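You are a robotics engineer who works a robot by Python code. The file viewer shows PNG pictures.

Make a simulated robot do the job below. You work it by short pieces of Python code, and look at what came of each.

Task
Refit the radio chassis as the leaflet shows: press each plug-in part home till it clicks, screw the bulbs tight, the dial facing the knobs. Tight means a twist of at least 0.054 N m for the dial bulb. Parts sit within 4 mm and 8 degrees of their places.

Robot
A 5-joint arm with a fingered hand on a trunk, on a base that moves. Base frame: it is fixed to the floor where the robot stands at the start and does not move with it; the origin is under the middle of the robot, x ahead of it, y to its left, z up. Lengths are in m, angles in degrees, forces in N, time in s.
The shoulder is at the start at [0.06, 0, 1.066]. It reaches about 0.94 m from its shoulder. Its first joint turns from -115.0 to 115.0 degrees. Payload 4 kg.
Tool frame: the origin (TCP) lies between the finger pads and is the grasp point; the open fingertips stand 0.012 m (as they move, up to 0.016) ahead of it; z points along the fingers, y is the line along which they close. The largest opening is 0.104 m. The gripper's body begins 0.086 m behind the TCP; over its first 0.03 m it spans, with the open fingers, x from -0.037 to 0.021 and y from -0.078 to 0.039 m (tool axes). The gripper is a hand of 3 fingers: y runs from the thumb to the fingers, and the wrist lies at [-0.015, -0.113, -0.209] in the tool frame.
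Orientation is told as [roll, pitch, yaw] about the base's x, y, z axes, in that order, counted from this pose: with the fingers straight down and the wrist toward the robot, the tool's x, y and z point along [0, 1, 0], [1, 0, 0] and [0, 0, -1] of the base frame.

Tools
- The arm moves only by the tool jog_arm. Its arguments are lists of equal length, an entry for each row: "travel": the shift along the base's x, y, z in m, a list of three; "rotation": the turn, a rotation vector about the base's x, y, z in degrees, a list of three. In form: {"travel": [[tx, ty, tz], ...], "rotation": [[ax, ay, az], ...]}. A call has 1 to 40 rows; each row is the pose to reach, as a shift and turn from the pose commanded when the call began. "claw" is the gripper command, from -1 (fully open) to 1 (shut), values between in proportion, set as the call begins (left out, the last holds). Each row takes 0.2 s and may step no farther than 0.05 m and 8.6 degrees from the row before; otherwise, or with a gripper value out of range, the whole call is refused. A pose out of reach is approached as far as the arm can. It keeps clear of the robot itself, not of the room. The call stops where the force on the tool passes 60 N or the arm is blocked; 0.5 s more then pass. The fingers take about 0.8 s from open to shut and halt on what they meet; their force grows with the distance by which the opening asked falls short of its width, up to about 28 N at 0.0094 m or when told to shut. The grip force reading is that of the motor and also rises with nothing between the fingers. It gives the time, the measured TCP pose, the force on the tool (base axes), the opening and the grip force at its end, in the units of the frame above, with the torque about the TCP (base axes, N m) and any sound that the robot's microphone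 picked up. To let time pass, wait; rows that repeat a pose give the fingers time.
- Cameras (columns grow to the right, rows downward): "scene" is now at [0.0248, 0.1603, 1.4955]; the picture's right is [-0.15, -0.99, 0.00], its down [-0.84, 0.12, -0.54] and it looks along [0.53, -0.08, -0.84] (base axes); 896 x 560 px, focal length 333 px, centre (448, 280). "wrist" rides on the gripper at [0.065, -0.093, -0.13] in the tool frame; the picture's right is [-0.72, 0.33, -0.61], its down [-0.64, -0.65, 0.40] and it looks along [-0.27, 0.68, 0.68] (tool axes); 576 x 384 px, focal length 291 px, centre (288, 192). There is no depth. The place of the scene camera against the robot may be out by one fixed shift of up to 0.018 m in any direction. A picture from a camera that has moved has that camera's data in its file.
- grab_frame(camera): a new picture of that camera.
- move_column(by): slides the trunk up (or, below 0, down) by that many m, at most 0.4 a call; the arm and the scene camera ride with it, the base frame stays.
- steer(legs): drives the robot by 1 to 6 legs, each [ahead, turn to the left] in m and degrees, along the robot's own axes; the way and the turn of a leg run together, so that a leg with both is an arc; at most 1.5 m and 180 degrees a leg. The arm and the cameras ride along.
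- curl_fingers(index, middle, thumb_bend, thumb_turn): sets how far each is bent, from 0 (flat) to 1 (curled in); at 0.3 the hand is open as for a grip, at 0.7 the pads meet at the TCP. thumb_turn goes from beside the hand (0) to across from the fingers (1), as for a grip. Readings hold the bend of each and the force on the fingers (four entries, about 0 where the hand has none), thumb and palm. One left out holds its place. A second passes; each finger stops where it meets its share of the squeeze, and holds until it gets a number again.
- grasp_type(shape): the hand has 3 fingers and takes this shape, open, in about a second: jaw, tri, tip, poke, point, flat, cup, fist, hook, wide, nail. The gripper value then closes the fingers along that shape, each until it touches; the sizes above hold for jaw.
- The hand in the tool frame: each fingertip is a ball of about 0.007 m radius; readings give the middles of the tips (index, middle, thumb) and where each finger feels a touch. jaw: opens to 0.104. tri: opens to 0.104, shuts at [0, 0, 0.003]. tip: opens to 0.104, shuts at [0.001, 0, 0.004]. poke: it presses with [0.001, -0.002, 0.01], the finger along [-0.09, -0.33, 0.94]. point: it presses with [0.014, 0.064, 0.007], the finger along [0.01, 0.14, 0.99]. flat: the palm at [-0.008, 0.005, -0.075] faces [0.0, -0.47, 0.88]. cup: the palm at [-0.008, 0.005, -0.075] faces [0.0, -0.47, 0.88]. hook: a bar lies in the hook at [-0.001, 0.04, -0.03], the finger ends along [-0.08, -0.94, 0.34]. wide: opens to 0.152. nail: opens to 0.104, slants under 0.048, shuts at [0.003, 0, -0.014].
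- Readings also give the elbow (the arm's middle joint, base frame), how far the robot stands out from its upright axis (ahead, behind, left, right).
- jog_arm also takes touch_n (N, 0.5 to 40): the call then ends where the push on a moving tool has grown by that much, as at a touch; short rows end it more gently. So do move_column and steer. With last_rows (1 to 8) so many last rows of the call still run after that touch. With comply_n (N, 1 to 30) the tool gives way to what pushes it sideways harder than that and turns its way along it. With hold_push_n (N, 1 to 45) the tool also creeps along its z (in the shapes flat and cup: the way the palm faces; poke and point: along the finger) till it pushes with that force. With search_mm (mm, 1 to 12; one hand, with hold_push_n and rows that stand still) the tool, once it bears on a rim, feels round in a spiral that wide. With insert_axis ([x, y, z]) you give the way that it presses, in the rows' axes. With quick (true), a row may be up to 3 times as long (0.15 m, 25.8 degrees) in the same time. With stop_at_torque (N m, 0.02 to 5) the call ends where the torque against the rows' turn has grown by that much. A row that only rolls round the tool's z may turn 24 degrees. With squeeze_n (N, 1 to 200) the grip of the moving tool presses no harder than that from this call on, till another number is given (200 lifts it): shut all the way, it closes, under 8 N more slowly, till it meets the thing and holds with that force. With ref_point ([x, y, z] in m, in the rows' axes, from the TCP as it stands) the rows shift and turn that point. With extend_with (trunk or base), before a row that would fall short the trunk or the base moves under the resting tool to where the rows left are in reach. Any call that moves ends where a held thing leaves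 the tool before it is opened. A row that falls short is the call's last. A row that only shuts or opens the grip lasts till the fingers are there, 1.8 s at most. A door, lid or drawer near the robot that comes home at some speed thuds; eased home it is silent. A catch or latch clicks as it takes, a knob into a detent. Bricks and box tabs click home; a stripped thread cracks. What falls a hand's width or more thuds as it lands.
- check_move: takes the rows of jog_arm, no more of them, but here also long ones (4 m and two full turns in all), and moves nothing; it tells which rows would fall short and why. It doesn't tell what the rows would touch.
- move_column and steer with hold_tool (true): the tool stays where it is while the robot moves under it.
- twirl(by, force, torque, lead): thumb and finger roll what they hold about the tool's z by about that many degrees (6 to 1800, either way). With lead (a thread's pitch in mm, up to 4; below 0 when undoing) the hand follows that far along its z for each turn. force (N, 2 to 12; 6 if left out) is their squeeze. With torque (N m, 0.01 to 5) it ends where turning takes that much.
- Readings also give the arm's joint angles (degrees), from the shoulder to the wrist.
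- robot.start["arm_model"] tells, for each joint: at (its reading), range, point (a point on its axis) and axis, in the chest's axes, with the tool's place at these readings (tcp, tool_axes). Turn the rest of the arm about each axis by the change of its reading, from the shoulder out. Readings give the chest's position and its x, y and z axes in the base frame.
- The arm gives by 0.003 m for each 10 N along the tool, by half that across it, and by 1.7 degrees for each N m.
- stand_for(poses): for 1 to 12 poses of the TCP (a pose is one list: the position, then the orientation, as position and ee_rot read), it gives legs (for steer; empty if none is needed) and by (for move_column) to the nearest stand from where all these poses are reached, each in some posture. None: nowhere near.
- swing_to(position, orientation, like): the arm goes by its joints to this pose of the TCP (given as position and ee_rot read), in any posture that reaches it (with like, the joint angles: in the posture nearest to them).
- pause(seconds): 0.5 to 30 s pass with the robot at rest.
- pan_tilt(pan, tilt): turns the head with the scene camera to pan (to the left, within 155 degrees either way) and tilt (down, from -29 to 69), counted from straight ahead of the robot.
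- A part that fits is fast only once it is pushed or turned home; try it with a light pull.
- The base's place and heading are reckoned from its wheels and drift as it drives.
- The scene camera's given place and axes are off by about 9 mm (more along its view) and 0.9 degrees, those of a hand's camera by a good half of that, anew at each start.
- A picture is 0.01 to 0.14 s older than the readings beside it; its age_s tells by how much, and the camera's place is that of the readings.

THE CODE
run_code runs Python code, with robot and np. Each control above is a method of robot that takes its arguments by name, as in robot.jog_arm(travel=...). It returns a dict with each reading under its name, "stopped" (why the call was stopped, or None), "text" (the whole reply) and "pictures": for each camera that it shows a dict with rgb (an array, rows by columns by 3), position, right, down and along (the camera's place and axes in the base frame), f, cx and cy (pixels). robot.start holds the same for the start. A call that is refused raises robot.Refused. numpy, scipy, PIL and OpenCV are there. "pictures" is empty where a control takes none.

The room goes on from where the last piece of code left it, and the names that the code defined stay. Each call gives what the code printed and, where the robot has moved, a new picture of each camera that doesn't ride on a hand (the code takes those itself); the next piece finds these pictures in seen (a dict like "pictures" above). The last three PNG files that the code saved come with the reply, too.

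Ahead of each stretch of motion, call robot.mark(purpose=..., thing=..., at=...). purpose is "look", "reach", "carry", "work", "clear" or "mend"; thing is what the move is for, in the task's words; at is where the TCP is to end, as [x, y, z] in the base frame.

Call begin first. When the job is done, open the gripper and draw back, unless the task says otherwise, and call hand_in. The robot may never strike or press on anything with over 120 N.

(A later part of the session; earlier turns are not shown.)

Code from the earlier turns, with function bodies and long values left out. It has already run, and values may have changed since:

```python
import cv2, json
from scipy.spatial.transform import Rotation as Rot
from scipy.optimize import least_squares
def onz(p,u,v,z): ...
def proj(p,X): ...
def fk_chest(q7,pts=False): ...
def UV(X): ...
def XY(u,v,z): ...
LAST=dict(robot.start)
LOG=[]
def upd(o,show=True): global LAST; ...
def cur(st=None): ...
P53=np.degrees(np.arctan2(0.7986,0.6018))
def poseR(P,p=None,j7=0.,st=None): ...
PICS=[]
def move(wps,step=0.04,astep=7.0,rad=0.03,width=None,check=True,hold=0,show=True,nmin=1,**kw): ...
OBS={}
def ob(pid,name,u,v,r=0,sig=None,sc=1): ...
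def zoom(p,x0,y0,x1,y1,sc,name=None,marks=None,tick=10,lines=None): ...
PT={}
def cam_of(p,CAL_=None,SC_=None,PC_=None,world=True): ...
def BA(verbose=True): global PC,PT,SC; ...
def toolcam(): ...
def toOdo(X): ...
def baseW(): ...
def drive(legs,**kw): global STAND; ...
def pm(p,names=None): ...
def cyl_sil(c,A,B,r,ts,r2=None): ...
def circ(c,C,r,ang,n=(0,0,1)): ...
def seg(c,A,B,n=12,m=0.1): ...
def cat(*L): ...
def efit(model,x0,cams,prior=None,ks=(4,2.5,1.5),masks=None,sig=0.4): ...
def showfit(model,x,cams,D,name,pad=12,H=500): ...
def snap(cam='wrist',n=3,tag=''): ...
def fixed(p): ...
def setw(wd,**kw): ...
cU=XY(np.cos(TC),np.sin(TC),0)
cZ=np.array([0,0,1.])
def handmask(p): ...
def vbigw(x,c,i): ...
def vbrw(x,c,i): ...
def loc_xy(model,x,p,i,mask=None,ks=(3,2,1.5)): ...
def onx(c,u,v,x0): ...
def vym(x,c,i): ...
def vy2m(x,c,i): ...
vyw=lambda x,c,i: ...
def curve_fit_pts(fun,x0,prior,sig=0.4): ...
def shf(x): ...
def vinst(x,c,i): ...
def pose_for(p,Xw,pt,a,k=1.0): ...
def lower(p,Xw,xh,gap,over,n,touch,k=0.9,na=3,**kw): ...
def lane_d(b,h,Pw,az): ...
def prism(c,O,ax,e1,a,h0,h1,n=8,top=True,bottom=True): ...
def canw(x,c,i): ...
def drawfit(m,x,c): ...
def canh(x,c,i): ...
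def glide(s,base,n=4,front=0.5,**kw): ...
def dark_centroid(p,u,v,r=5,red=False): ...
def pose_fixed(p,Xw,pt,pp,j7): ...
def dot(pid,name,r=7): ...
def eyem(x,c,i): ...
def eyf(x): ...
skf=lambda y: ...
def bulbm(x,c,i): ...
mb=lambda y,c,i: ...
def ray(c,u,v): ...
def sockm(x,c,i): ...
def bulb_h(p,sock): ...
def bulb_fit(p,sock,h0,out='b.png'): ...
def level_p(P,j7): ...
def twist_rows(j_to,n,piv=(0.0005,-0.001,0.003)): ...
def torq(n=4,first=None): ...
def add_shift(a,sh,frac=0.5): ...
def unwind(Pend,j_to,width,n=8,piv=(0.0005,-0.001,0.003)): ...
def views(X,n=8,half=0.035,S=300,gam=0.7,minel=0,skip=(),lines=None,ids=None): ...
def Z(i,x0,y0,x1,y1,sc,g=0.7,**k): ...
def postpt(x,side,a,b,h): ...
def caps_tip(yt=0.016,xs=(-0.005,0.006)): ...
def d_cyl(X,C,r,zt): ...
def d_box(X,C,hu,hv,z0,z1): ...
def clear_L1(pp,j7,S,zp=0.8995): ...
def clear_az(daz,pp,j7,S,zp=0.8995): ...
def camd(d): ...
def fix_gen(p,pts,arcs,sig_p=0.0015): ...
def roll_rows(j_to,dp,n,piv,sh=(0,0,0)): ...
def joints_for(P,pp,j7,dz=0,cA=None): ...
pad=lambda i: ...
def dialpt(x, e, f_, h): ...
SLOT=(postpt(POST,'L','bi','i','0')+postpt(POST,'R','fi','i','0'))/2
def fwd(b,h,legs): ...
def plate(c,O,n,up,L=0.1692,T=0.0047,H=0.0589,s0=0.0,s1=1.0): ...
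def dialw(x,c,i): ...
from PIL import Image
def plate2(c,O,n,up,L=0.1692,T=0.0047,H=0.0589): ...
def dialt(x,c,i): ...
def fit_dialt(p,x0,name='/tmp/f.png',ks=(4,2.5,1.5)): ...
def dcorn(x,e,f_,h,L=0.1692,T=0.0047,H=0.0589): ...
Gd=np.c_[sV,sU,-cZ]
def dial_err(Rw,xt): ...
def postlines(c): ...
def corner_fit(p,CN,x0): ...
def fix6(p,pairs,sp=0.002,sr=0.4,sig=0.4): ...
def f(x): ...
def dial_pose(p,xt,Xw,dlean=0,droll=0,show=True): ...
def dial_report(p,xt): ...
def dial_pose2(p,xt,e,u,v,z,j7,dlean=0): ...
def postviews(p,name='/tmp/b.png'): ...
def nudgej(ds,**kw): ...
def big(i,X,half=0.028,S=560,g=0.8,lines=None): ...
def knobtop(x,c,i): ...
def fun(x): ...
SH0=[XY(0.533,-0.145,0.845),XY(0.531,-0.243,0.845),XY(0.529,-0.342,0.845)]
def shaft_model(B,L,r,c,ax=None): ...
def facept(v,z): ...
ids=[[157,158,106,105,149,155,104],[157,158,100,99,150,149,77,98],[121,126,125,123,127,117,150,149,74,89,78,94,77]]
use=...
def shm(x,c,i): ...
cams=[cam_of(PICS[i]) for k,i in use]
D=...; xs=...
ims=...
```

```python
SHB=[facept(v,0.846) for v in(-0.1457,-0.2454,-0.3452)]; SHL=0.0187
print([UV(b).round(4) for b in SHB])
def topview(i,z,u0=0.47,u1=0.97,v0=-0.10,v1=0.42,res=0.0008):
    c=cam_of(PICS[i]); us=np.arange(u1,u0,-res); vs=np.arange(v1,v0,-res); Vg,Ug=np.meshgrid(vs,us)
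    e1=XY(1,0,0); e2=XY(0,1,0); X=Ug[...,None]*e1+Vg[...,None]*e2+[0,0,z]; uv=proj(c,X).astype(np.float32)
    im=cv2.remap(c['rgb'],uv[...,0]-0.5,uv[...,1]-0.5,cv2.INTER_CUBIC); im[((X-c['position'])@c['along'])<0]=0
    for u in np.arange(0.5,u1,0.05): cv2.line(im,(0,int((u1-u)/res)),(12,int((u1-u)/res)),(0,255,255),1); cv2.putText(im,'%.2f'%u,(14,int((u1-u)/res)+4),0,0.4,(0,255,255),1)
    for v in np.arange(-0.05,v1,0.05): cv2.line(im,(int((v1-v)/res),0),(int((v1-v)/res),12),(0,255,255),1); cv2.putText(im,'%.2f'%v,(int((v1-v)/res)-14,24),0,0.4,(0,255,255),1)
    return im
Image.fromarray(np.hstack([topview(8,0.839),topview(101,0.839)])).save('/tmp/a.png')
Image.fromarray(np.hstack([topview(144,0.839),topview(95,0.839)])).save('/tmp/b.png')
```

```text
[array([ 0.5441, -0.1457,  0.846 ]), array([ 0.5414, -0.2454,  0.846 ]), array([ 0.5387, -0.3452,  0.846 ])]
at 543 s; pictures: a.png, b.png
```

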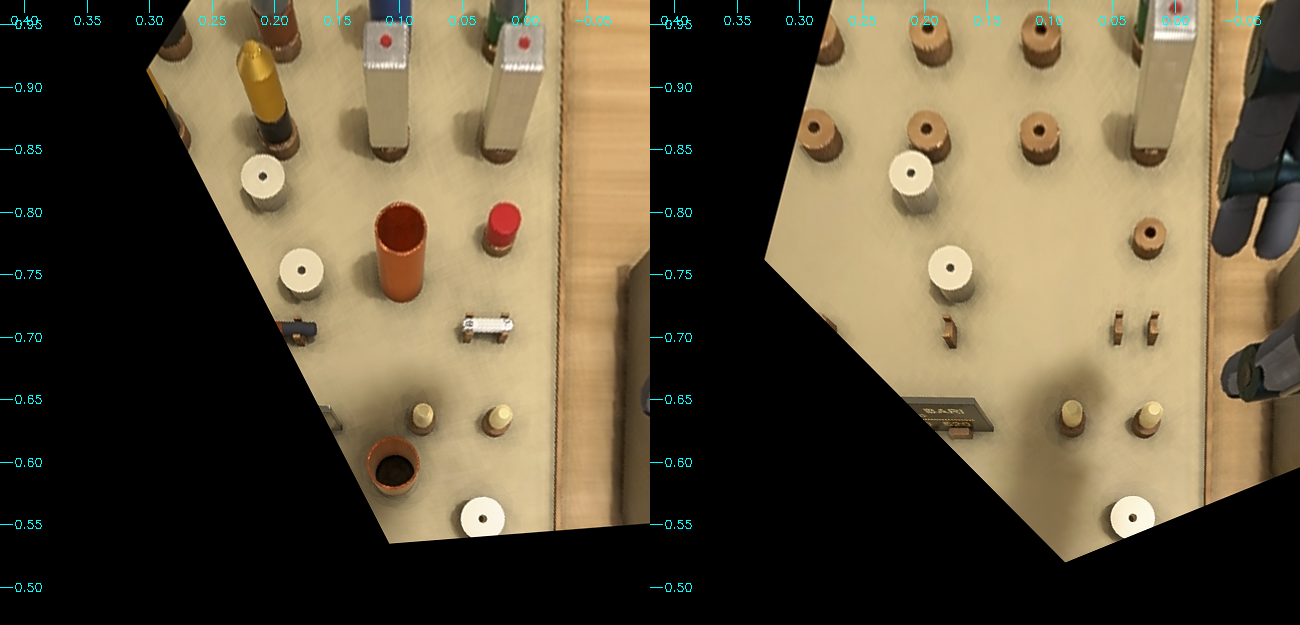

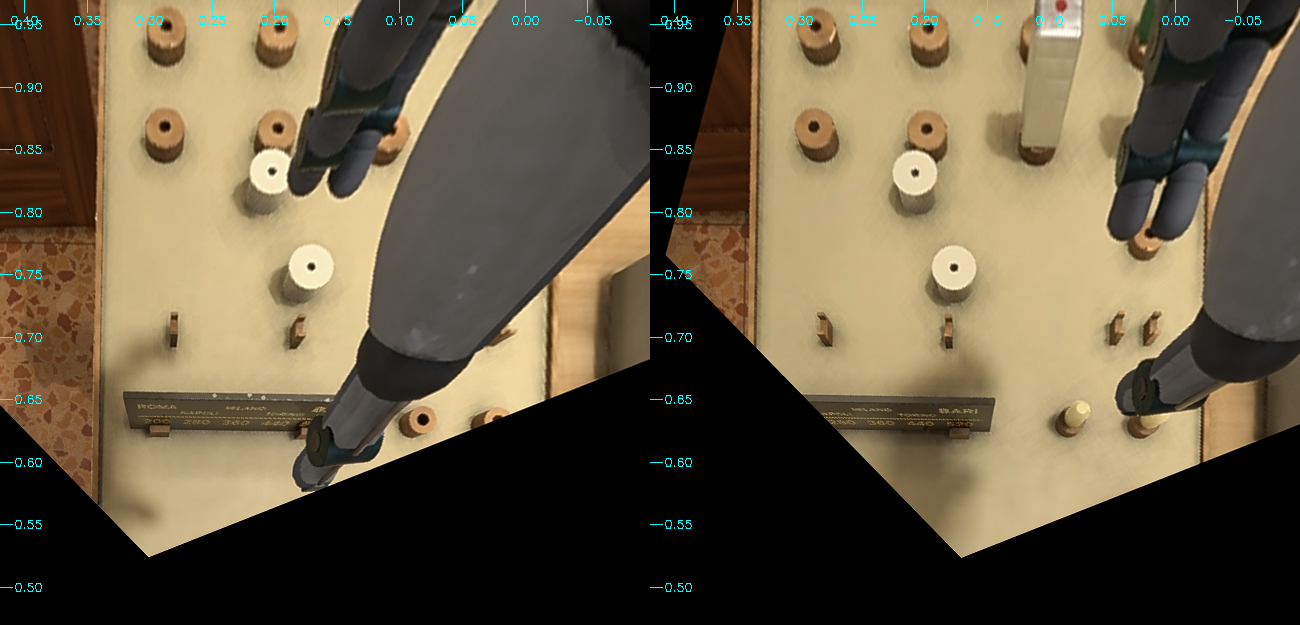

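```python
def pj_for(al):
    """(p,j7) for a level closing line and the tool tilted by al about it"""
    P=np.array(LAST['position'])
    def f(x):
        R=poseR(P,x[0],x[1]); return [R[2,1],R[2,0]-np.sin(np.radians(al))]
    return least_squares(f,[P53 if abs(al)<10 else 40,al*1.2]).x
for al in(-25,-20,-15,0,40,45,50,55): print(al,pj_for(al).round(2))
def vchest(u,v,h,z=1.056):
    return XY(u,v,z),Rot.from_euler('z',h+20.6,degrees=True).as_matrix()
def vposeR(cA,P,pp,j7):
    c,A=cA; Pc=A.T@(np.asarray(P)-c)-np.array([0.06,-0.0001,0])
    P0_,R0_=fk_chest([0,0,0,0,0,90+pp,j7]); l=P0_[1]+0.0001
    az=np.arctan2(Pc[1],Pc[0])-np.arcsin(l/np.hypot(Pc[0],Pc[1]))
    return A@Rot.from_euler('z',az).as_matrix()@R0_
def place_pj(cA,P,th):
    kt=np.array([np.sin(np.radians(th)),0,-np.cos(np.radians(th))])
    s=least_squares(lambda x:vposeR(cA,P,x[0],x[1])@kt-cU,[38,55]); return s.x,np.linalg.norm(s.fun)
for st in((0.08,0.06,45),(0.10,0.02,50),(0.06,0.02,50)):
    cA=vchest(*st); print(st)
    for k in('K1','K2','K3'):
        P=PT[k].copy(); P[2]=0.841
        print('  ',k,joints_for(P,*pj_for(45),cA=cA),joints_for(P,*pj_for(-15),cA=cA))
    for B in SHB:
        for du in(0.013,0.045):
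            P=B-cU*du; x,e=place_pj(cA,P,130); R=vposeR(cA,P,*x); print('   shaft',du,joints_for(P,*x,cA=cA),x.round(1),round(e,4),'y tilt',np.degrees(np.arcsin(R[2,1])).round(1))
    print('   via',joints_for(XY(0.50,-0.04,0.88),*pj_for(45),cA=cA))
```

```text
-25 [ 46.38 -37.78]
-20 [ 48.64 -31.18]
-15 [ 50.5  -24.01]
0 [53.01 -0.01]
40 [37.73 54.34]
45 [34.4  58.95]
50 [30.9 63.2]
55 [27.28 67.14]
(0.08, 0.06, 45)
   K1 (array([ 39.6,  49.3,  96.2, -21. ,  58.9]), np.float64(0.0)) (array([ 36.5,  50.8,  78.2,  11.5, -24. ]), np.float64(0.0))
   K2 (array([ 41.7,  41.8, 113.3, -30.7,  58.9]), np.float64(0.0)) (array([ 38.2,  40.4,  98.5,   1.5, -24. ]), np.float64(0.0))
   K3 (array([ 58.7,  29.7, 149.2, -54.5,  58.9]), np.float64(0.0)) (array([ 53.7,  19.9, 138.2, -17.7, -24. ]), np.float64(0.0))
   shaft 0.013 (array([ 80.8,  24.4, 136.6, -19.4,  75.7]), np.float64(0.0)) [51.6 75.7] 0.0 y tilt -20.4
   shaft 0.045 (array([ 83.1,  22.3, 142. , -24.1,  72.7]), np.float64(0.0)) [50.2 72.7] 0.0 y tilt -18.1
   shaft 0.013 (array([ 89.7,  30.2, 128.2, -23.2,  63.8]), np.float64(0.0)) [45.2 63.8] 0.0 y tilt -10.3
   shaft 0.045 (array([ 92.1,  28.7, 133.7, -29.7,  60.3]), np.float64(0.0)) [42.7 60.3] 0.0 y tilt -6.8
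   shaft 0.013 (array([ 96.5,  37.7, 117.8, -28.6,  53.5]), np.float64(0.0)) [36.9 53.5] 0.0 y tilt 1.1
   shaft 0.045 (array([ 98.9,  37. , 123.5, -37.8,  49.4]), np.float64(0.0)) [32.7 49.4] 0.0 y tilt 6.5
   via (array([ 71.1,  18.1, 156.7, -50.4,  58.9]), np.float64(0.0))
(0.1, 0.02, 50)
   K1 (array([ 41.5,  48.2,  98.5, -22.3,  58.9]), np.float64(0.0)) (array([ 38.3,  49.4,  81. ,  10.1, -24. ]), np.float64(0.0))
   K2 (array([ 43.2,  40.9, 115.5, -32. ,  58.9]), np.float64(0.0)) (array([ 39.7,  39.2, 101. ,   0.3, -24. ]), np.float64(0.0))
   K3 (array([ 59.3,  29.2, 152.6, -57.4,  58.9]), np.float64(0.0)) (array([ 54. ,  18. , 141.9, -19.4, -24. ]), np.float64(0.0))
   shaft 0.013 (array([ 83.1,  21.5, 142. , -20.6,  79.1]), np.float64(0.0)) [52.9 79.1] 0.0 y tilt -22.9
   shaft 0.045 (array([ 85.5,  19.4, 147.5, -25.1,  76.1]), np.float64(0.0)) [51.7 76.1] 0.0 y tilt -20.7
   shaft 0.013 (array([ 93. ,  26.9, 134.4, -24.6,  66.2]), np.float64(0.0)) [46.7 66.2] 0.0 y tilt -12.5
   shaft 0.045 (array([ 95.6,  25.5, 139.9, -31. ,  62.6]), np.float64(0.0)) [44.4 62.6] 0.0 y tilt -9.1
   shaft 0.013 (array([100.5,  34.1, 124.8, -30.5,  55.1]), np.float64(0.0)) [38.4 55.1] 0.0 y tilt -0.9
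   shaft 0.045 (array([103. ,  33.6, 130.4, -39.6,  50.9]), np.float64(0.0)) [34.4 50.9] 0.0 y tilt 4.4
   via (array([ 72.1,  16.7, 161.3, -53.5,  58.9]), np.float64(0.0))
(0.06, 0.02, 50)
   K1 (array([ 41.9,  52.7,  88.7, -17. ,  58.9]), np.float64(0.0)) (array([ 38.9,  55.7,  68.6,  16.2, -24. ]), np.float64(0.0))
   K2 (array([ 43.6,  44.4, 107.1, -27.1,  58.9]), np.float64(0.0)) (array([ 40.3,  44.1,  91.4,   5. , -24. ]), np.float64(0.0))
   K3 (array([ 58.5,  30.4, 145.8, -51.9,  58.9]), np.float64(0.0)) (array([ 53.7,  21.9, 134.5, -15.9, -24. ]), np.float64(0.0))
   shaft 0.013 (array([ 80.4,  24.4, 135.1, -15.4,  82.4]), np.float64(0.0)) [54.1 82.4] 0.0 y tilt -25.2
   shaft 0.045 (array([ 82.5,  22. , 140.7, -19.5,  79.9]), np.float64(0.0)) [53.2 79.9] 0.0 y tilt -23.5
   shaft 0.013 (array([ 90. ,  29.4, 127.5, -17.9,  70.2]), np.float64(0.0)) [49.  70.2] 0.0 y tilt -16.0
   shaft 0.045 (array([ 92.3,  27.3, 133.1, -23.2,  67.1]), np.float64(0.0)) [47.3 67.1] 0.0 y tilt -13.4
   shaft 0.013 (array([ 97.6,  35.9, 117.8, -21.4,  59.7]), np.float64(0.0)) [42.2 59.7] 0.0 y tilt -6.1
   shaft 0.045 (array([ 99.9,  34.3, 123.5, -28.5,  56.2]), np.float64(0.0)) [39.4 56.2] 0.0 y tilt -2.2
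   via (array([ 70. ,  18.8, 154.7, -49.1,  58.9]), np.float64(0.0))
at 543 s; pictures: none, as the robot has not moved
```

```python
for st in((0.04,0.12,45),(0.03,0.10,50),(0.05,0.15,45)):
    cA=vchest(*st); print(st)
    for k in('K1','K2','K3'):
        P=PT[k].copy(); P[2]=0.841
        print('  ',k,joints_for(P,*pj_for(45),cA=cA),joints_for(P,*pj_for(-15),cA=cA))
    for B in SHB:
        for du in(0.013,0.045):
            P=B-cU*du; x,e=place_pj(cA,P,130); R=vposeR(cA,P,*x); print('   shaft',du,joints_for(P,*x,cA=cA),x.round(1),round(e,4),'y tilt',np.degrees(np.arcsin(R[2,1])).round(1))
    print('   via',joints_for(XY(0.51,-0.05,0.875),*pj_for(45),cA=cA),joints_for(XY(0.76,0.10,0.845),*pj_for(-20),cA=cA))
q=snap('scene'); c=cam_of(q)
for nm,uv,z in(('table corner',(244,206),0.80),('table edge',(192,555),0.80),('table leg',(322,333),0),('fridge foot',(316,305),0.0),('fridge foot2',(316,228),0),('bin',(450,197),0),('bench leg',(530,310),0)):
    print(nm,UV(onz(c,*uv,z)).round(2))
Image.fromarray(q['rgb']).save('/tmp/a.png')
```

```text
(0.04, 0.12, 45)
   K1 (array([ 44.5,  53.2,  87.6, -16.4,  58.9]), np.float64(0.0)) (array([ 41.5,  56.4,  67.2,  16.8, -24. ]), np.float64(0.0))
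   K2 (array([ 47.1,  45.1, 105.6, -26.3,  58.9]), np.float64(0.0)) (array([ 43.7,  45. ,  89.6,   5.9, -24. ]), np.float64(0.0))
   K3 (array([ 64.4,  31.9, 140.3, -47.7,  58.9]), np.float64(0.0)) (array([ 59.9,  25. , 128.5, -13. , -24. ]), np.float64(0.0))
   shaft 0.013 (array([ 83.5,  30.5, 124.4, -15. ,  72.2]), np.float64(0.0)) [50.  72.2] 0.0 y tilt -17.7
   shaft 0.045 (array([ 85.6,  28.3, 130.2, -19.9,  69.4]), np.float64(0.0)) [48.5 69.4] 0.0 y tilt -15.4
   shaft 0.013 (array([ 91.1,  36.8, 114.7, -17.6,  61.9]), np.float64(0.0)) [43.9 61.9] 0.0 y tilt -8.4
   shaft 0.045 (array([ 93.2,  34.9, 120.6, -24. ,  58.6]), np.float64(0.0)) [41.4 58.6] 0.0 y tilt -5.0
   shaft 0.013 (array([ 97. ,  44.7, 102.7, -21.3,  52.6]), np.float64(0.0)) [36.1 52.6] 0.0 y tilt 2.1
   shaft 0.045 (array([ 99.1,  43.3, 108.9, -30. ,  48.9]), np.float64(0.0)) [32.2 48.9] 0.0 y tilt 7.2
   via (array([ 76. ,  24. , 143.6, -43.3,  58.9]), np.float64(0.0)) (array([ 49.8,  46.1,  87.4,   5.1, -31.2]), np.float64(0.0))
(0.03, 0.1, 50)
   K1 (array([ 48.3,  55.1,  83.5, -14.2,  58.9]), np.float64(0.0)) (array([ 45.3,  59.3,  61.7,  19.6, -24. ]), np.float64(0.0))
   K2 (array([ 50.6,  46.5, 102.3, -24.4,  58.9]), np.float64(0.0)) (array([ 47.4,  47. ,  85.7,   7.8, -24. ]), np.float64(0.0))
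   K3 (array([ 67.1,  32.4, 138.6, -46.6,  58.9]), np.float64(0.0)) (array([ 62.7,  26. , 126.6, -12.1, -24. ]), np.float64(0.0))
   shaft 0.013 (array([ 86.2,  30.6, 123.4, -12.7,  75.2]), np.float64(0.0)) [51.3 75.2] 0.0 y tilt -20.0
   shaft 0.045 (array([ 88.2,  28.2, 129.2, -17.3,  72.6]), np.float64(0.0)) [50.1 72.6] 0.0 y tilt -18.0
   shaft 0.013 (array([ 94. ,  36.6, 114. , -14.7,  64.8]), np.float64(0.0)) [45.8 64.8] 0.0 y tilt -11.2
   shaft 0.045 (array([ 96.2,  34.4, 119.9, -20.6,  61.7]), np.float64(0.0)) [43.8 61.7] 0.0 y tilt -8.2
   shaft 0.013 (array([100.3,  44.1, 102.2, -17.5,  55.5]), np.float64(0.0)) [38.8 55.5] 0.0 y tilt -1.4
   shaft 0.045 (array([102.3,  42.3, 108.5, -25.2,  52.1]), np.float64(0.0)) [35.5 52.1] 0.0 y tilt 2.8
   via (array([ 78.5,  24.4, 142.7, -42.7,  58.9]), np.float64(0.0)) (array([ 53.4,  47.9,  84. ,   6.7, -31.2]), np.float64(0.0))
(0.05, 0.15, 45)
   K1 (array([ 46.9,  51.8,  90.5, -18. ,  58.9]), np.float64(0.0)) (array([ 43.8,  54.5,  71.1,  14.9, -24. ]), np.float64(0.0))
   K2 (array([ 49.7,  44.1, 107.8, -27.5,  58.9]), np.float64(0.0)) (array([ 46.3,  43.7,  92.1,   4.6, -24. ]), np.float64(0.0))
   K3 (array([ 68.1,  31.8, 140.4, -47.9,  58.9]), np.float64(0.0)) (array([ 63.6,  24.9, 128.7, -13.1, -24. ]), np.float64(0.0))
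   shaft 0.013 (array([ 86.6,  31.6, 123.4, -17.1,  68.1]), np.float64(0.0)) [47.8 68.1] 0.0 y tilt -14.3
   shaft 0.045 (array([ 88.8,  29.6, 129.1, -22.6,  65.1]), np.float64(0.0)) [46.  65.1] 0.0 y tilt -11.5
   shaft 0.013 (array([ 93.6,  38.4, 113. , -20.5,  58.1]), np.float64(0.0)) [41.  58.1] 0.0 y tilt -4.3
   shaft 0.045 (array([ 95.8,  36.8, 119. , -27.8,  54.6]), np.float64(0.0)) [37.9 54.6] 0.0 y tilt -0.3
   shaft 0.013 (array([ 99.2,  47. , 100.4, -25.4,  48.8]), np.float64(0.0)) [32.1 48.8] 0.0 y tilt 7.2
   shaft 0.045 (array([101.2,  46.1, 106.7, -35.7,  44.6]), np.float64(0.0)) [27.1 44.6] 0.0 y tilt 13.4
   via (array([ 79.7,  24.4, 142.7, -42.7,  58.9]), np.float64(0.0)) (array([ 52.4,  45.3,  89.2,   4.2, -31.2]), np.float64(0.0))
table corner [-0.48  0.45  0.8 ]
table edge [-0.47 -0.34  0.8 ]
table leg [-0.52  0.41  0.  ]
fridge foot [-0.54  0.57  0.  ]
fridge foot2 [-0.55  1.09  0.  ]
bin [0.28 1.18 0.  ]
bench leg [0.5  0.32 0.  ]
at 543 s; pictures: a.png
```

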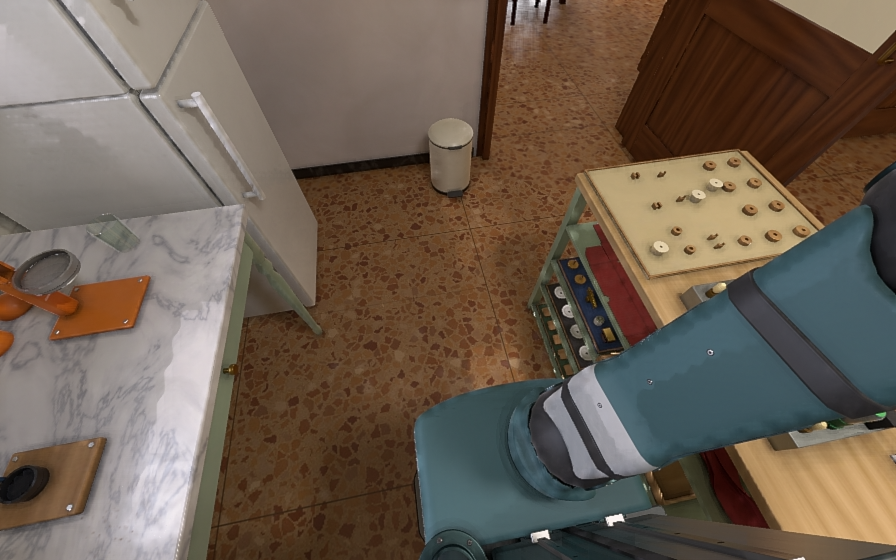

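```python
print([(q['id'],q['st'].get('shape'),q['st'].get('width')) for q in PICS if q['cam']=='wrist' and q['st'].get('shape') in('tip','nail')])
print([(l['time_s'],l.get('width'),l.get('fingertips'),l.get('finger forces')) for l in LOG if l.get('shape')=='tip'][:25])
ids=[q['id'] for q in PICS if q['cam']=='wrist' and q['st'].get('shape')=='tip']
ids=ids or [q['id'] for q in PICS if q['cam']=='wrist' and q['st'].get('shape')=='nail']
Image.fromarray(np.hstack([Z(i,200,130,420,330,3,g=0.6) for i in (ids[0],ids[-1])])).save('/tmp/a.png')
```

```text
[(26, 'nail', 0.0212), (27, 'nail', 0.0027), (28, 'nail', 0.0026), (29, 'nail', 0.0026), (30, 'nail', 0.0223), (31, 'nail', 0.0223), (32, 'nail', 0.0223), (33, 'nail', 0.0054), (34, 'nail', 0.0045), (35, 'nail', 0.0045), (36, 'nail', 0.0041), (37, 'nail', 0.0046), (38, 'nail', 0.0035), (39, 'nail', 0.0035), (40, 'nail', 0.003), (41, 'nail', 0.0041), (42, 'nail', 0.0183), (43, 'nail', 0.0), (44, 'nail', 0.0), (45, 'nail', 0.0404), (113, 'tip', 0.099), (115, 'tip', 0.0303), (116, 'tip', 0.0115), (117, 'tip', 0.0124), (118, 'tip', 0.0129), (119, 'tip', 0.0124), (120, 'tip', 0.0204), (121, 'tip', 0.0121), (122, 'tip', 0.0118), (123, 'tip', 0.0101), (124, 'tip', 0.0102), (125, 'tip', 0.0101), (126, 'tip', 0.0282), (127, 'tip', 0.0094), (128, 'tip', 0.0305), (129, 'tip', 0.0305), (130, 'tip', 0.011), (131, 'tip', 0.0125), (132, 'tip', 0.0124), (133, 'tip', 0.0186), (134, 'tip', 0.0103), (135, 'tip', 0.0084), (136, 'tip', 0.0014), (137, 'tip', 0.0256), (138, 'tip', 0.0256), (139, 'tip', 0.0256), (140, 'tip', 0.0256), (141, 'tip', 0.0095), (142, 'tip', 0.024), (143, 'tip', 0.0085)]
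[(324.1, 0.099, [[0.0009, 0.0585, 0.0026], [-0.0089, -0.0037, -0.0438], [-0.0006, -0.06, 0.0019]], [0.0, 0.0, 0.0, 0.2, 0.0, 0.1]), (325.6, 0.0303, [[0.0004, 0.0195, 0.0042], [-0.0091, -0.0034, -0.0475], [0.0004, -0.0233, 0.0032]], [0.0, 0.1, 0.0, 0.0, 0.0, 0.1]), (327.5, 0.0115, [[0.0008, 0.011, 0.0035], [-0.0095, -0.0026, -0.0528], [-0.0002, -0.0138, 0.0027]], [6.2, 0.1, 0.1, 0.0, 6.2, 0.0]), (328.5, 0.0116, [[0.0008, 0.011, 0.0035], [-0.009, -0.0028, -0.0578], [-0.0002, -0.0138, 0.0027]], [6.1, 0.1, 0.1, 0.0, 6.1, 0.1]), (332.4, 0.0124, [[0.0008, 0.011, 0.0035], [-0.0084, -0.0026, -0.0578], [0.0015, -0.0137, 0.0033]], [6.3, 0.0, 0.1, 0.0, 6.3, 0.1]), (334.3, 0.0129, [[0.0008, 0.011, 0.0035], [-0.0084, -0.0026, -0.0578], [0.0021, -0.0141, 0.0026]], [6.6, 0.0, 0.0, 0.0, 6.3, 0.1]), (335.8, 0.0124, [[0.0008, 0.011, 0.0035], [-0.0084, -0.0026, -0.0578], [0.0008, -0.014, 0.0032]], [6.1, 0.0, 0.0, 0.1, 6.0, 0.1]), (352.4, 0.0204, [[0.0059, 0.0158, 0.005], [-0.0096, -0.0024, -0.0508], [-0.0034, -0.0183, 0.0033]], [0.0, 0.0, 0.0, 0.1, 0.0, 0.0]), (379.0, 0.0121, [[0.001, 0.0118, 0.0038], [-0.0088, -0.0024, -0.0586], [-0.0004, -0.0138, 0.0014]], [8.5, 0.0, 0.1, 0.0, 7.4, 0.0]), (390.1, 0.0118, [[0.001, 0.0118, 0.0038], [-0.008, -0.0024, -0.0584], [-0.0006, -0.0137, 0.0025]], [8.2, 0.0, 0.1, 0.0, 7.7, 0.1]), (390.7, 0.0106, [[0.001, 0.0118, 0.0038], [-0.0085, -0.0019, -0.06], [-0.0006, -0.0137, 0.0025]], [10.6, 0.1, 0.1, 0.1, 10.3, 0.0]), (391.8, 0.01, [[0.001, 0.0118, 0.0038], [-0.0085, -0.0019, -0.06], [-0.0018, -0.0127, 0.0021]], [11.0, 0.0, 0.0, 0.0, 11.4, 0.0]), (392.3, 0.01, [[0.001, 0.0118, 0.0038], [-0.0085, -0.0019, -0.06], [-0.0018, -0.0127, 0.0021]], [10.6, 0.0, 0.0, 0.1, 11.6, 0.1]), (392.8, 0.0101, [[0.001, 0.0118, 0.0038], [-0.0085, -0.0019, -0.06], [-0.0006, -0.0127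, 0.0018]], [10.0, 0.0, 0.1, 0.1, 11.5, 0.0]), (393.3, 0.0101, [[0.001, 0.0118, 0.0038], [-0.0085, -0.0019, -0.06], [-0.0006, -0.0127, 0.0018]], [10.0, 0.0, 0.1, 0.0, 11.5, 0.0]), (395.9, 0.01, [[0.001, 0.0118, 0.0038], [-0.0085, -0.0019, -0.06], [-0.0017, -0.0121, 0.0029]], [9.7, 0.0, 0.1, 0.1, 12.8, 0.0]), (396.4, 0.0105, [[0.001, 0.0118, 0.0038], [-0.0085, -0.0019, -0.06], [-0.0017, -0.0121, 0.0029]], [10.0, 0.0, 0.1, 0.0, 12.9, 0.0]), (396.9, 0.0102, [[0.001, 0.0118, 0.0038], [-0.0085, -0.0019, -0.06], [-0.0017, -0.0121, 0.0029]], [10.3, 0.1, 0.0, 0.1, 12.7, 0.1]), (397.4, 0.0102, [[0.001, 0.0118, 0.0038], [-0.0085, -0.0019, -0.06], [-0.0013, -0.013, 0.0026]], [10.4, 0.0, 0.0, 0.0, 11.9, 0.0]), (398.9, 0.0097, [[0.0012, 0.0104, 0.0039], [-0.0085, -0.0019, -0.06], [0.0008, -0.0128, 0.0032]], [8.6, 0.0, 0.0, 0.0, 11.2, 0.1]), (399.4, 0.0097, [[0.0012, 0.0104, 0.0039], [-0.0085, -0.0019, -0.06], [0.0008, -0.0128, 0.0032]], [8.8, 0.1, 0.1, 0.0, 11.2, 0.1]), (399.9, 0.0097, [[0.0012, 0.0104, 0.0039], [-0.0085, -0.0019, -0.06], [0.0008, -0.0128, 0.0032]], [8.7, 0.0, 0.1, 0.1, 11.1, 0.0]), (400.4, 0.0097, [[0.0012, 0.0104, 0.0039], [-0.0085, -0.0019, -0.06], [0.0008, -0.0128, 0.0032]], [8.8, 0.0, 0.0, 0.0, 11.1, 0.1]), (400.9, 0.0101, [[0.0012, 0.0104, 0.0039], [-0.0085, -0.0019, -0.06], [0.0008, -0.0128, 0.0032]], [8.7, 0.1, 0.0, 0.0, 10.9, 0.0]), (401.4, 0.0101, [[0.0012, 0.0104, 0.0039], [-0.0085, -0.0019, -0.06], [0.0008, -0.0128, 0.0032]], [8.6, 0.1, 0.0, 0.0, 10.8, 0.0])]
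at 543 s; pictures: a.png
```

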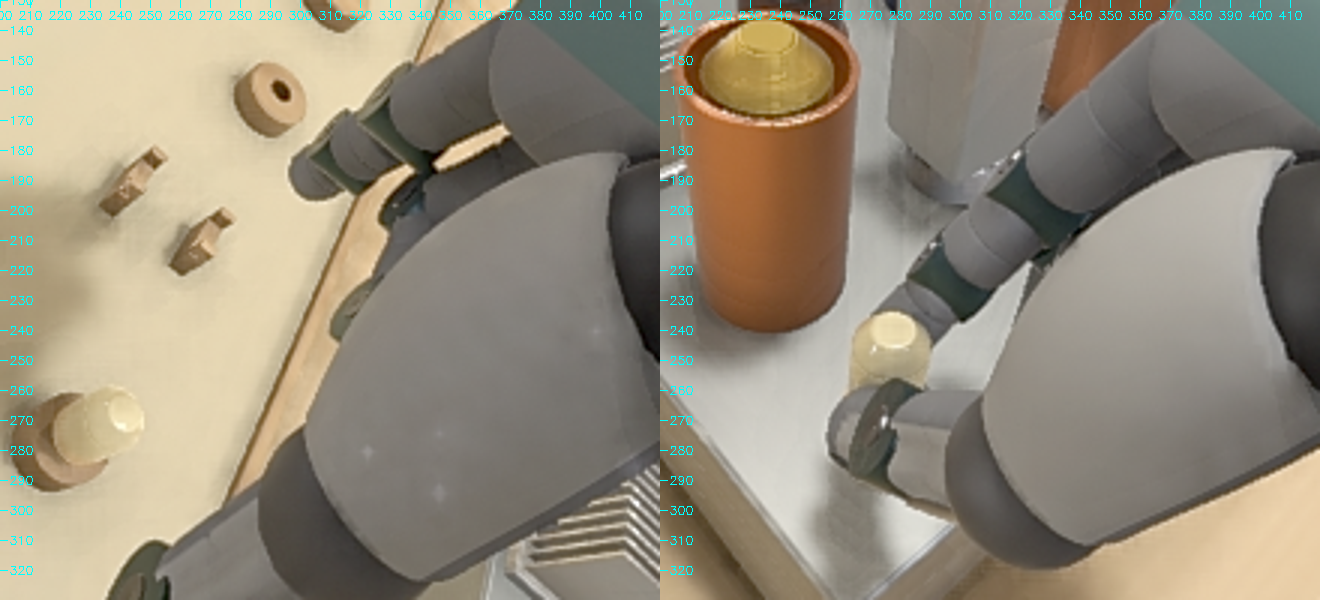

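```python
tc=toolcam()
for nm,uv in(('DIP',(318,224)),('PIP',(333,188))): print(nm,onx(tc,*uv,-0.010).round(4))
b,h=baseW()
def endpose(legs,b=b[:2],h=h):
    b=np.array(b,float); h=np.radians(h)
    for d,t in legs:
        t=np.radians(t); ch=d*(np.sinc(t/2/np.pi)); b=b+ch*np.array([np.cos(h+t/2),np.sin(h+t/2)]); h+=t
    return np.r_[b,np.degrees(h)]
s=least_squares(lambda x:(endpose([[x[0],x[1]],[0.12,x[2]]])-[0.045,0.115,52])*[1,1,0.01],[0.38,25,-60]); legs=[[round(s.x[0],4),round(s.x[1],1)],[0.12,round(s.x[2],1)]]; print(legs,endpose(legs),endpose(legs[:1]))
P_,R_=cur()
robot.mark(purpose='clear',thing='dial',at=(P_+[0,0,0.06]).tolist())
o=setw(0.02)
o=nudgej([(0,0,6,0,0),(0,0,16,0,0),(0,0,32,0,-1),(0,0,48,0.5,-3),(0,0,58,1,-4.5)])
p=snap(); c=cam_of(p)
def dialw2(x,c,i):
    R=Rot.from_rotvec(x[3:6]).as_matrix()@Gd; O=SLOT+cZ*0.0589+x[:3]; n=R[:,1]; up=-R[:,2]; L=0.1692;T=0.0047;H=0.0589; t=np.cross(up,n); P=lambda e,f_,h: O+t*e*L/2+n*f_*T/2-up*H*(1-h)
    return cat(seg(c,P(1,1,1),P(-1,1,1),20,0.03),seg(c,P(0.85,-1,0),P(-0.85,-1,0),20,0.02))
zoom(p,0,0,576,384,2,'/tmp/a.png',marks=[tuple(u) for u in dialw2(np.zeros(6),c,0)[0]],tick=20,lines=postlines(c))
```

```text
DIP [-0.01    0.026  -0.0103]
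PIP [-0.01    0.0594 -0.0128]
[[np.float64(0.3914), np.float64(29.7)], [0.12, np.float64(-65.3)]] [ 0.045   0.115  52.0387] [  0.0345   0.0019 117.3387]
t 543.9 P [0.6075, -0.0203, 0.9227] e [2.9, -1.1, 23.8] F [-1.0, 0.5, 0.7] T [-0.01, -0.03, -0.02] w 0.0189 g 0.0 stop: None {'mean force': [-0.18, -0.04, 1.01], 'touch': [None, [-0.0096, 0.0439, -0.0143], None], "joints allow a turn about the tool's z of": [0.0, 0.0]}
t 545.5 P [0.608, -0.02, 0.9816] e [0.2, -0.4, 27.6] F [0.4, -0.5, -0.6] T [0.02, 0.02, 0.0] w 0.02 g 0.1 stop: None {"joints allow a turn about the tool's z of": [0.0, 0.0]}
  F bench [ 0.2 -0.6 -0.6] [0.0, 0.0, 0.1, 0.0, 0.0, 0.0] HEARD None
at 545 s; pictures: scene, a.png
```

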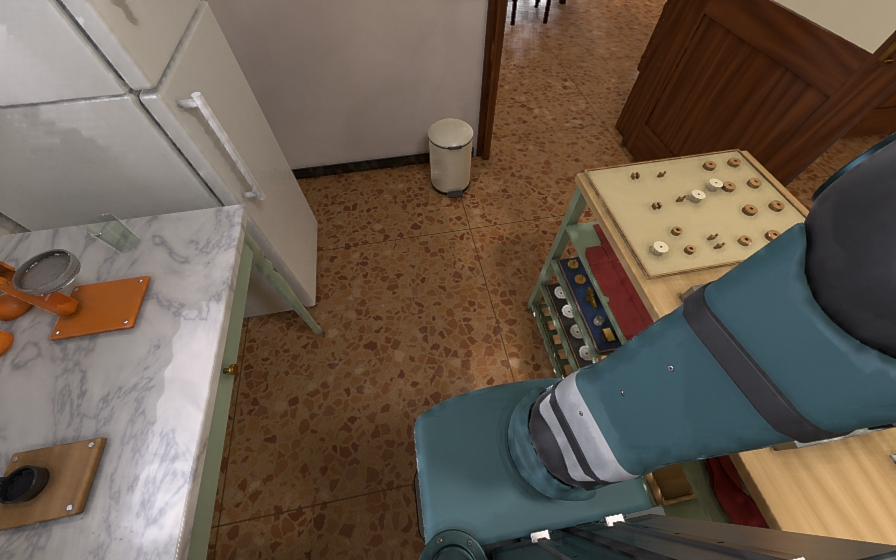

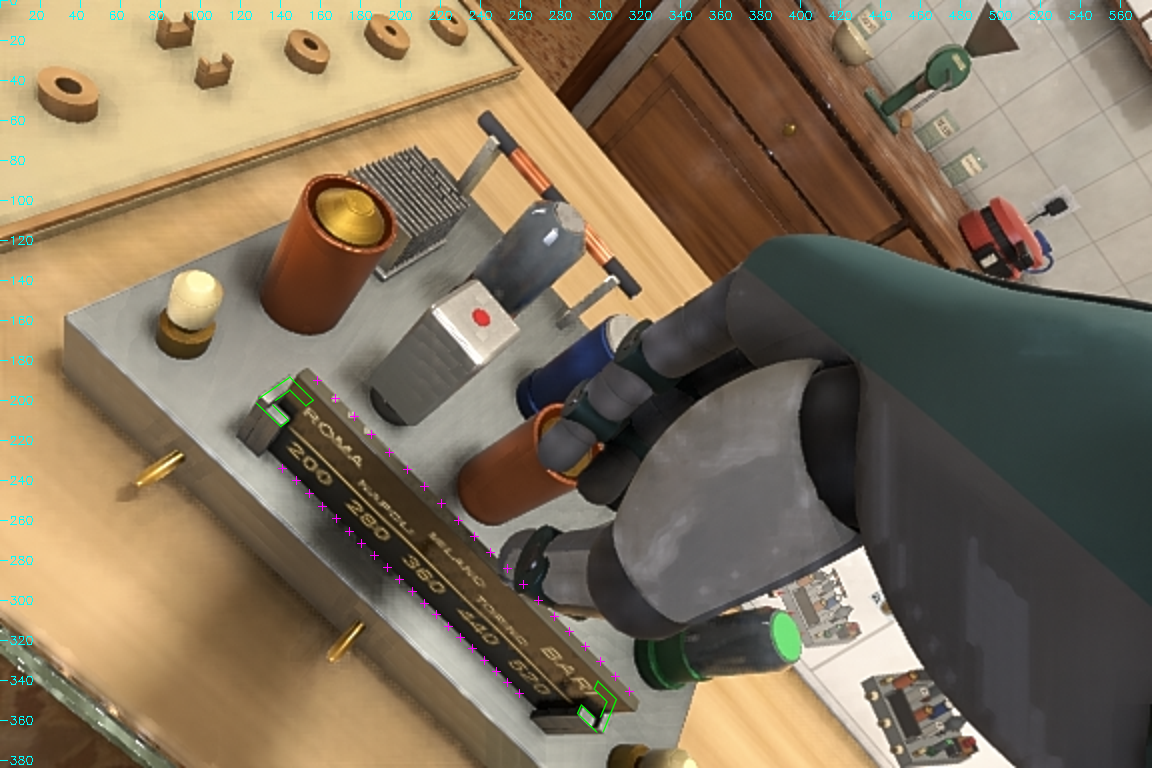

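```python
dot(p['id'],'D1',7)
s=least_squares(lambda x:(endpose([[x[0],x[1]],[0.05,x[2]]])-[0.045,0.115,52])*[1,1,0.01],[0.44,22,-58]); legs=[[float(round(s.x[0],4)),float(round(s.x[1],1))],[0.05,float(round(s.x[2],1))]]; print(legs,endpose(legs),endpose(legs[:1]))
robot.mark(purpose='reach',thing='knob',at=toOdo(PT['K3']-[0,0,0.009]).tolist())
o=drive(legs)
o=upd(robot.grasp_type(shape='tip'))
p=snap(); print(UV(fixed(p)[0]))
zoom(p,0,0,576,384,2,'/tmp/a.png',marks=pm(p),tick=20,lines=postlines(cam_of(p)))
```

```text
160 D1 [240.7 158.8] [1.  0.5]
[[0.4544, 25.0], [0.05, -60.7]] [ 0.0452  0.115  51.9387] [  0.0388   0.0678 112.6387]
t 550.9 P [0.4643, 0.1475, 0.9802] e [0.2, -0.5, -8.6] F [0.4, 0.0, -0.2] T [0.03, 0.03, 0.03] w 0.02 g 0.1 stop: None 
   base [0.046  0.1171 1.0558] 51.479057928477324
t 551.8 P [0.4645, 0.148, 0.9801] e [0.2, -0.5, -8.6] F [0.2, -0.1, -0.2] T [0.01, 0.03, -0.02] w 0.0909 g 0.0 stop: None 
[ 0.4827 -0.0367  0.9799]
at 554 s; pictures: scene, a.png
```

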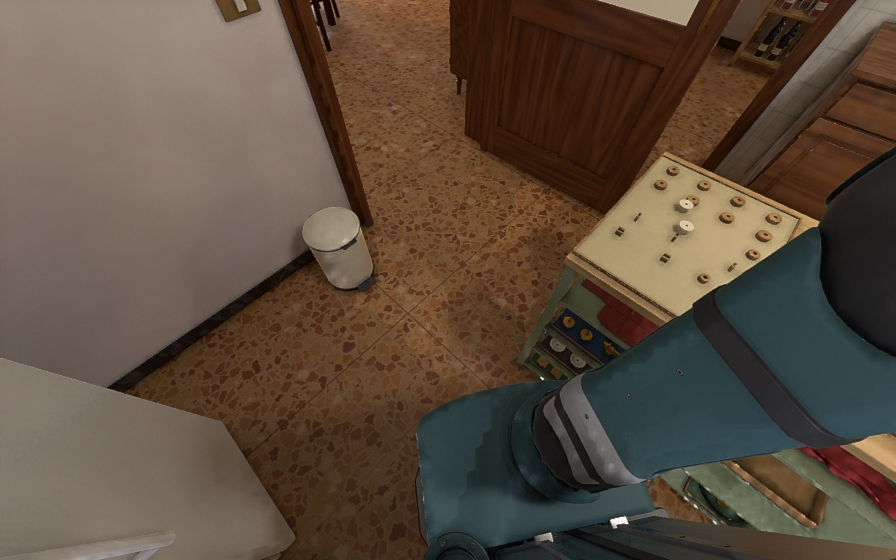

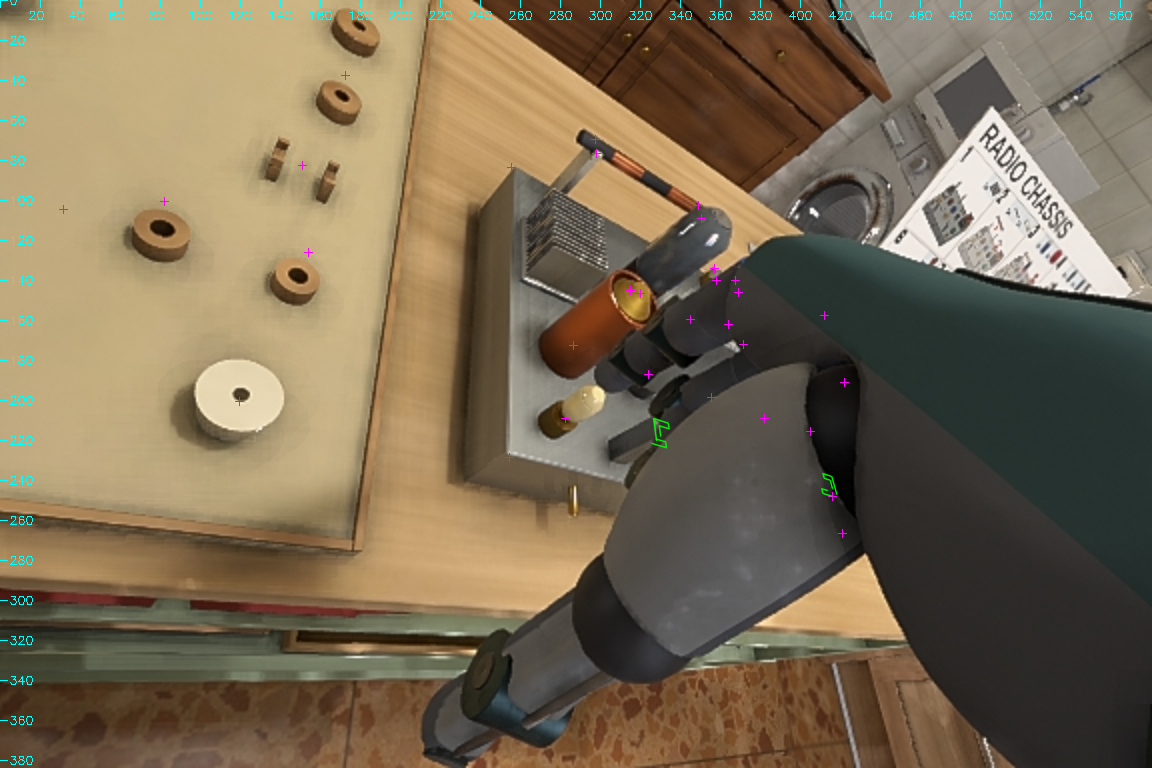

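```python
i=p['id']
Image.fromarray(np.hstack([Z(i,225,195,305,270,8,marks=pm(p),tick=5),Z(i,85,165,160,240,8,marks=pm(p),tick=5)])).save('/tmp/a.png')
Image.fromarray(Z(i,235,55,375,180,8,marks=pm(p),tick=10)).save('/tmp/b.png')
print({k:[(j,) for (j,n) in OBS if n==k] for k in('K3','K2','K1','cFL','cBL')})
```

```text
{'K3': [(0,), (8,), (4,), (90,), (101,)], 'K2': [(0,), (8,), (4,), (7,), (10,), (11,), (31,), (46,), (47,), (79,), (81,), (90,), (95,), (101,), (113,), (138,), (144,)], 'K1': [(0,), (8,), (4,), (7,), (10,), (31,), (46,), (47,), (71,), (79,), (81,), (90,), (95,), (101,), (113,), (138,), (144,)], 'cFL': [(0,), (6,), (4,), (104,), (138,)], 'cBL': [(0,), (6,), (8,), (4,), (10,), (17,), (18,), (19,), (20,), (21,), (28,), (30,), (56,), (69,), (77,), (79,), (92,), (98,), (104,), (131,), (144,)]}
at 554 s; pictures: a.png, b.png
```

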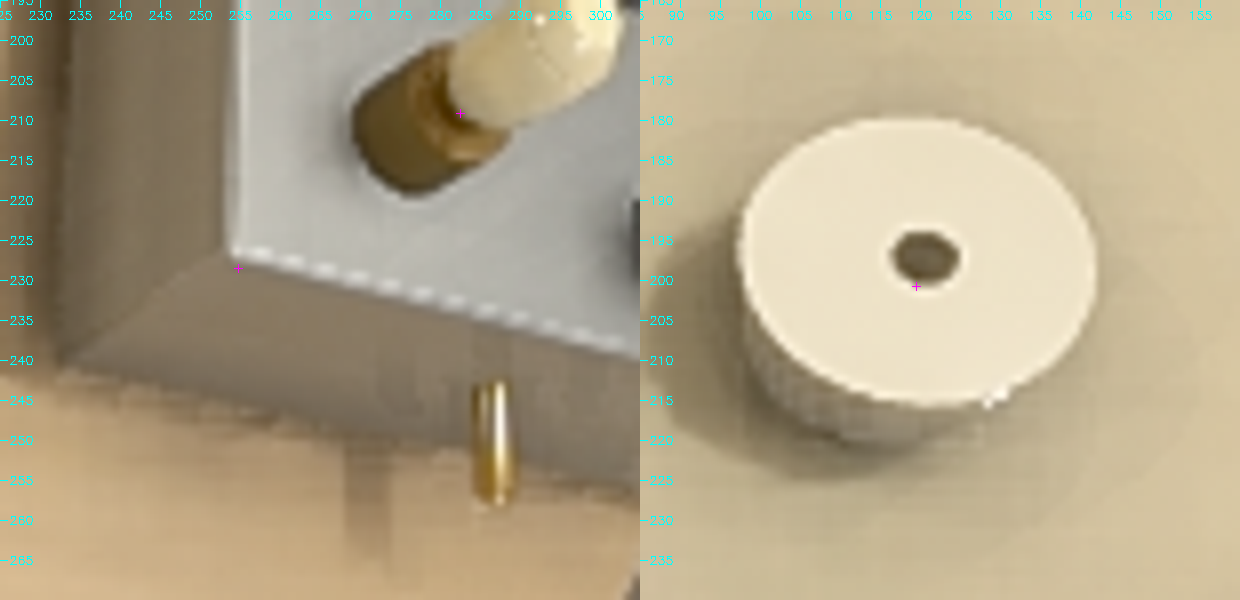

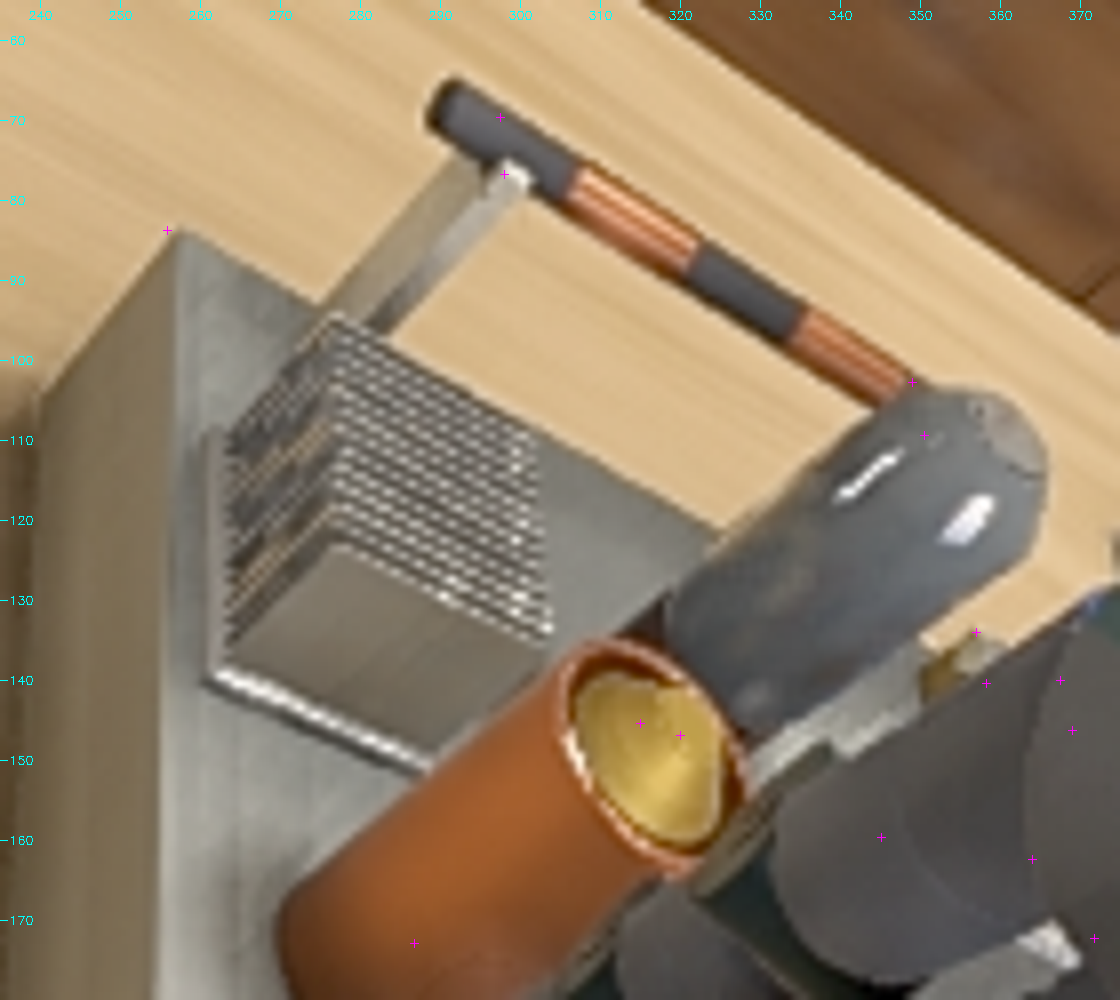

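```python
ob(i,'cFL',253.4,227.2,sig=0.5); ob(i,'cBL',257.6,83.5,sig=0.5); ob(i,'K3',120.7,197.1,sig=0.3); ob(i,'pLn',298.8,76.8,sig=0.6)
BA(False); print(baseW(),{k:UV(PT[k]).round(4) for k in('K1','K2','K3','cFL','cFR')}, UV(fixed(p)[0]))
c=cam_of(p)
def fit_knob(p,X0,name='/tmp/f.png',z=0.8492,ks=(4,2.5,1.5),mask=True):
    c=cam_of(p); m=lambda x,c,i:cat(circ(c,x[:3],0.0171,np.arange(0,360,10)),circ(c,x[:3],0.0033,np.arange(0,360,30)))
    x,D=efit(m,np.r_[X0[:2],z],[c],prior=[0.004,0.004,0.0012],ks=ks,masks=[handmask(p)] if mask else None); showfit(m,x,[c],D,name); print('  knob',UV(x).round(4)); return x
K3=fit_knob(p,PT['K3'])
print(proj(c,SHB[0]),proj(c,SHB[0]-cU*SHL))
```

```text
(array([0.0417, 0.1115, 1.0558]), np.float64(52.17447113604576)) {'K1': array([0.8207, 0.2064, 0.8501]), 'K2': array([0.7479, 0.1764, 0.85  ]), 'K3': array([0.5551, 0.0358, 0.8501]), 'cFL': array([ 0.5455, -0.0875,  0.8691]), 'cFR': array([ 0.537 , -0.4041,  0.869 ])} [ 0.48   -0.0375  0.98  ]
  efit n 48 rms px 0.13 x [0.5075 0.2288 0.8487] sd mm [0.35 0.09 0.71]
  knob [0.5556 0.0356 0.8487]
[285.7962 243.2695] [286.3548 258.5271]
at 554 s; pictures: f.png
```

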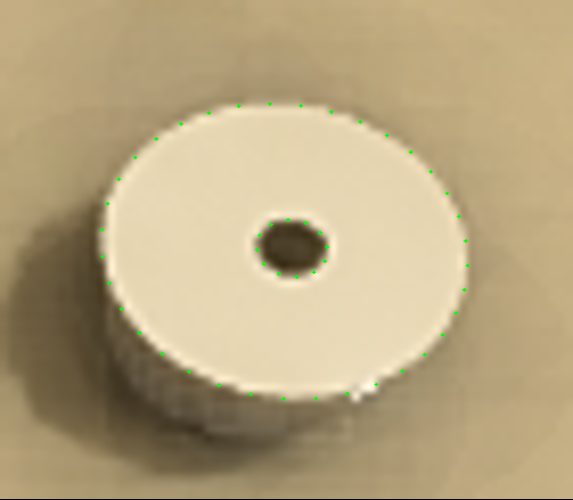

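```python
PCT=np.array([0.0004,-0.0019,0.0037])
def tcp_for(Xo,pp,j7,pt=PCT):
    P=np.array(Xo,float)
    for _ in range(4): P=Xo-poseR(P,pp,j7)@pt
    return P
pa,ja=pj_for(48); print(pa,ja)
G=toOdo(K3-[0,0,0.0095]); T=tcp_for(G,pa,ja)
robot.mark(purpose='reach',thing='knob',at=T.tolist())
P_,R_=cur()
o=move([(T+[0,0,0.075],pa+3,ja-6),(T+[0,0,0.028],pa,ja)],rad=0.04,width=0.046,astep=7.5)
p=snap(); K3=fit_knob(p,K3); Pw,Rw=fixed(p); print(p['st']['fingertips'],'knob in tool',Rw.T@(K3-[0,0,0.0095]-Pw),'tilt',np.degrees(np.arcsin(Rw[2])))
zoom(p,0,0,576,384,2,'/tmp/a.png',marks=pm(p),tick=20)
```

```text
32.307608076273446 61.5367514959826
t 558.0 P [0.5077, 0.2395, 0.8709] e [48.0, -0.1, -43.8] F [0.2, 0.4, -0.1] T [0.0, 0.0, 0.0] w 0.046 g 0.0 stop: None {"joints allow a turn about the tool's z of": [0.0, 0.0]}
   err mm [-2.8  2.1  1.5] rot [-0.07 -0.07  0.25]
  efit n 27 rms px 0.10 x [0.5068 0.2305 0.8489] sd mm [0.58 0.12 0.74]
  knob [0.5555 0.0374 0.8489]
[[0.0004, 0.0302, 0.0048], [-0.0091, -0.005, -0.0478], [0.0004, -0.0298, 0.0027]] knob in tool [-0.0197 -0.0002  0.0219] tilt [ 47.8773   0.1548 -42.1223]
at 558 s; pictures: scene, f.png, a.png
```

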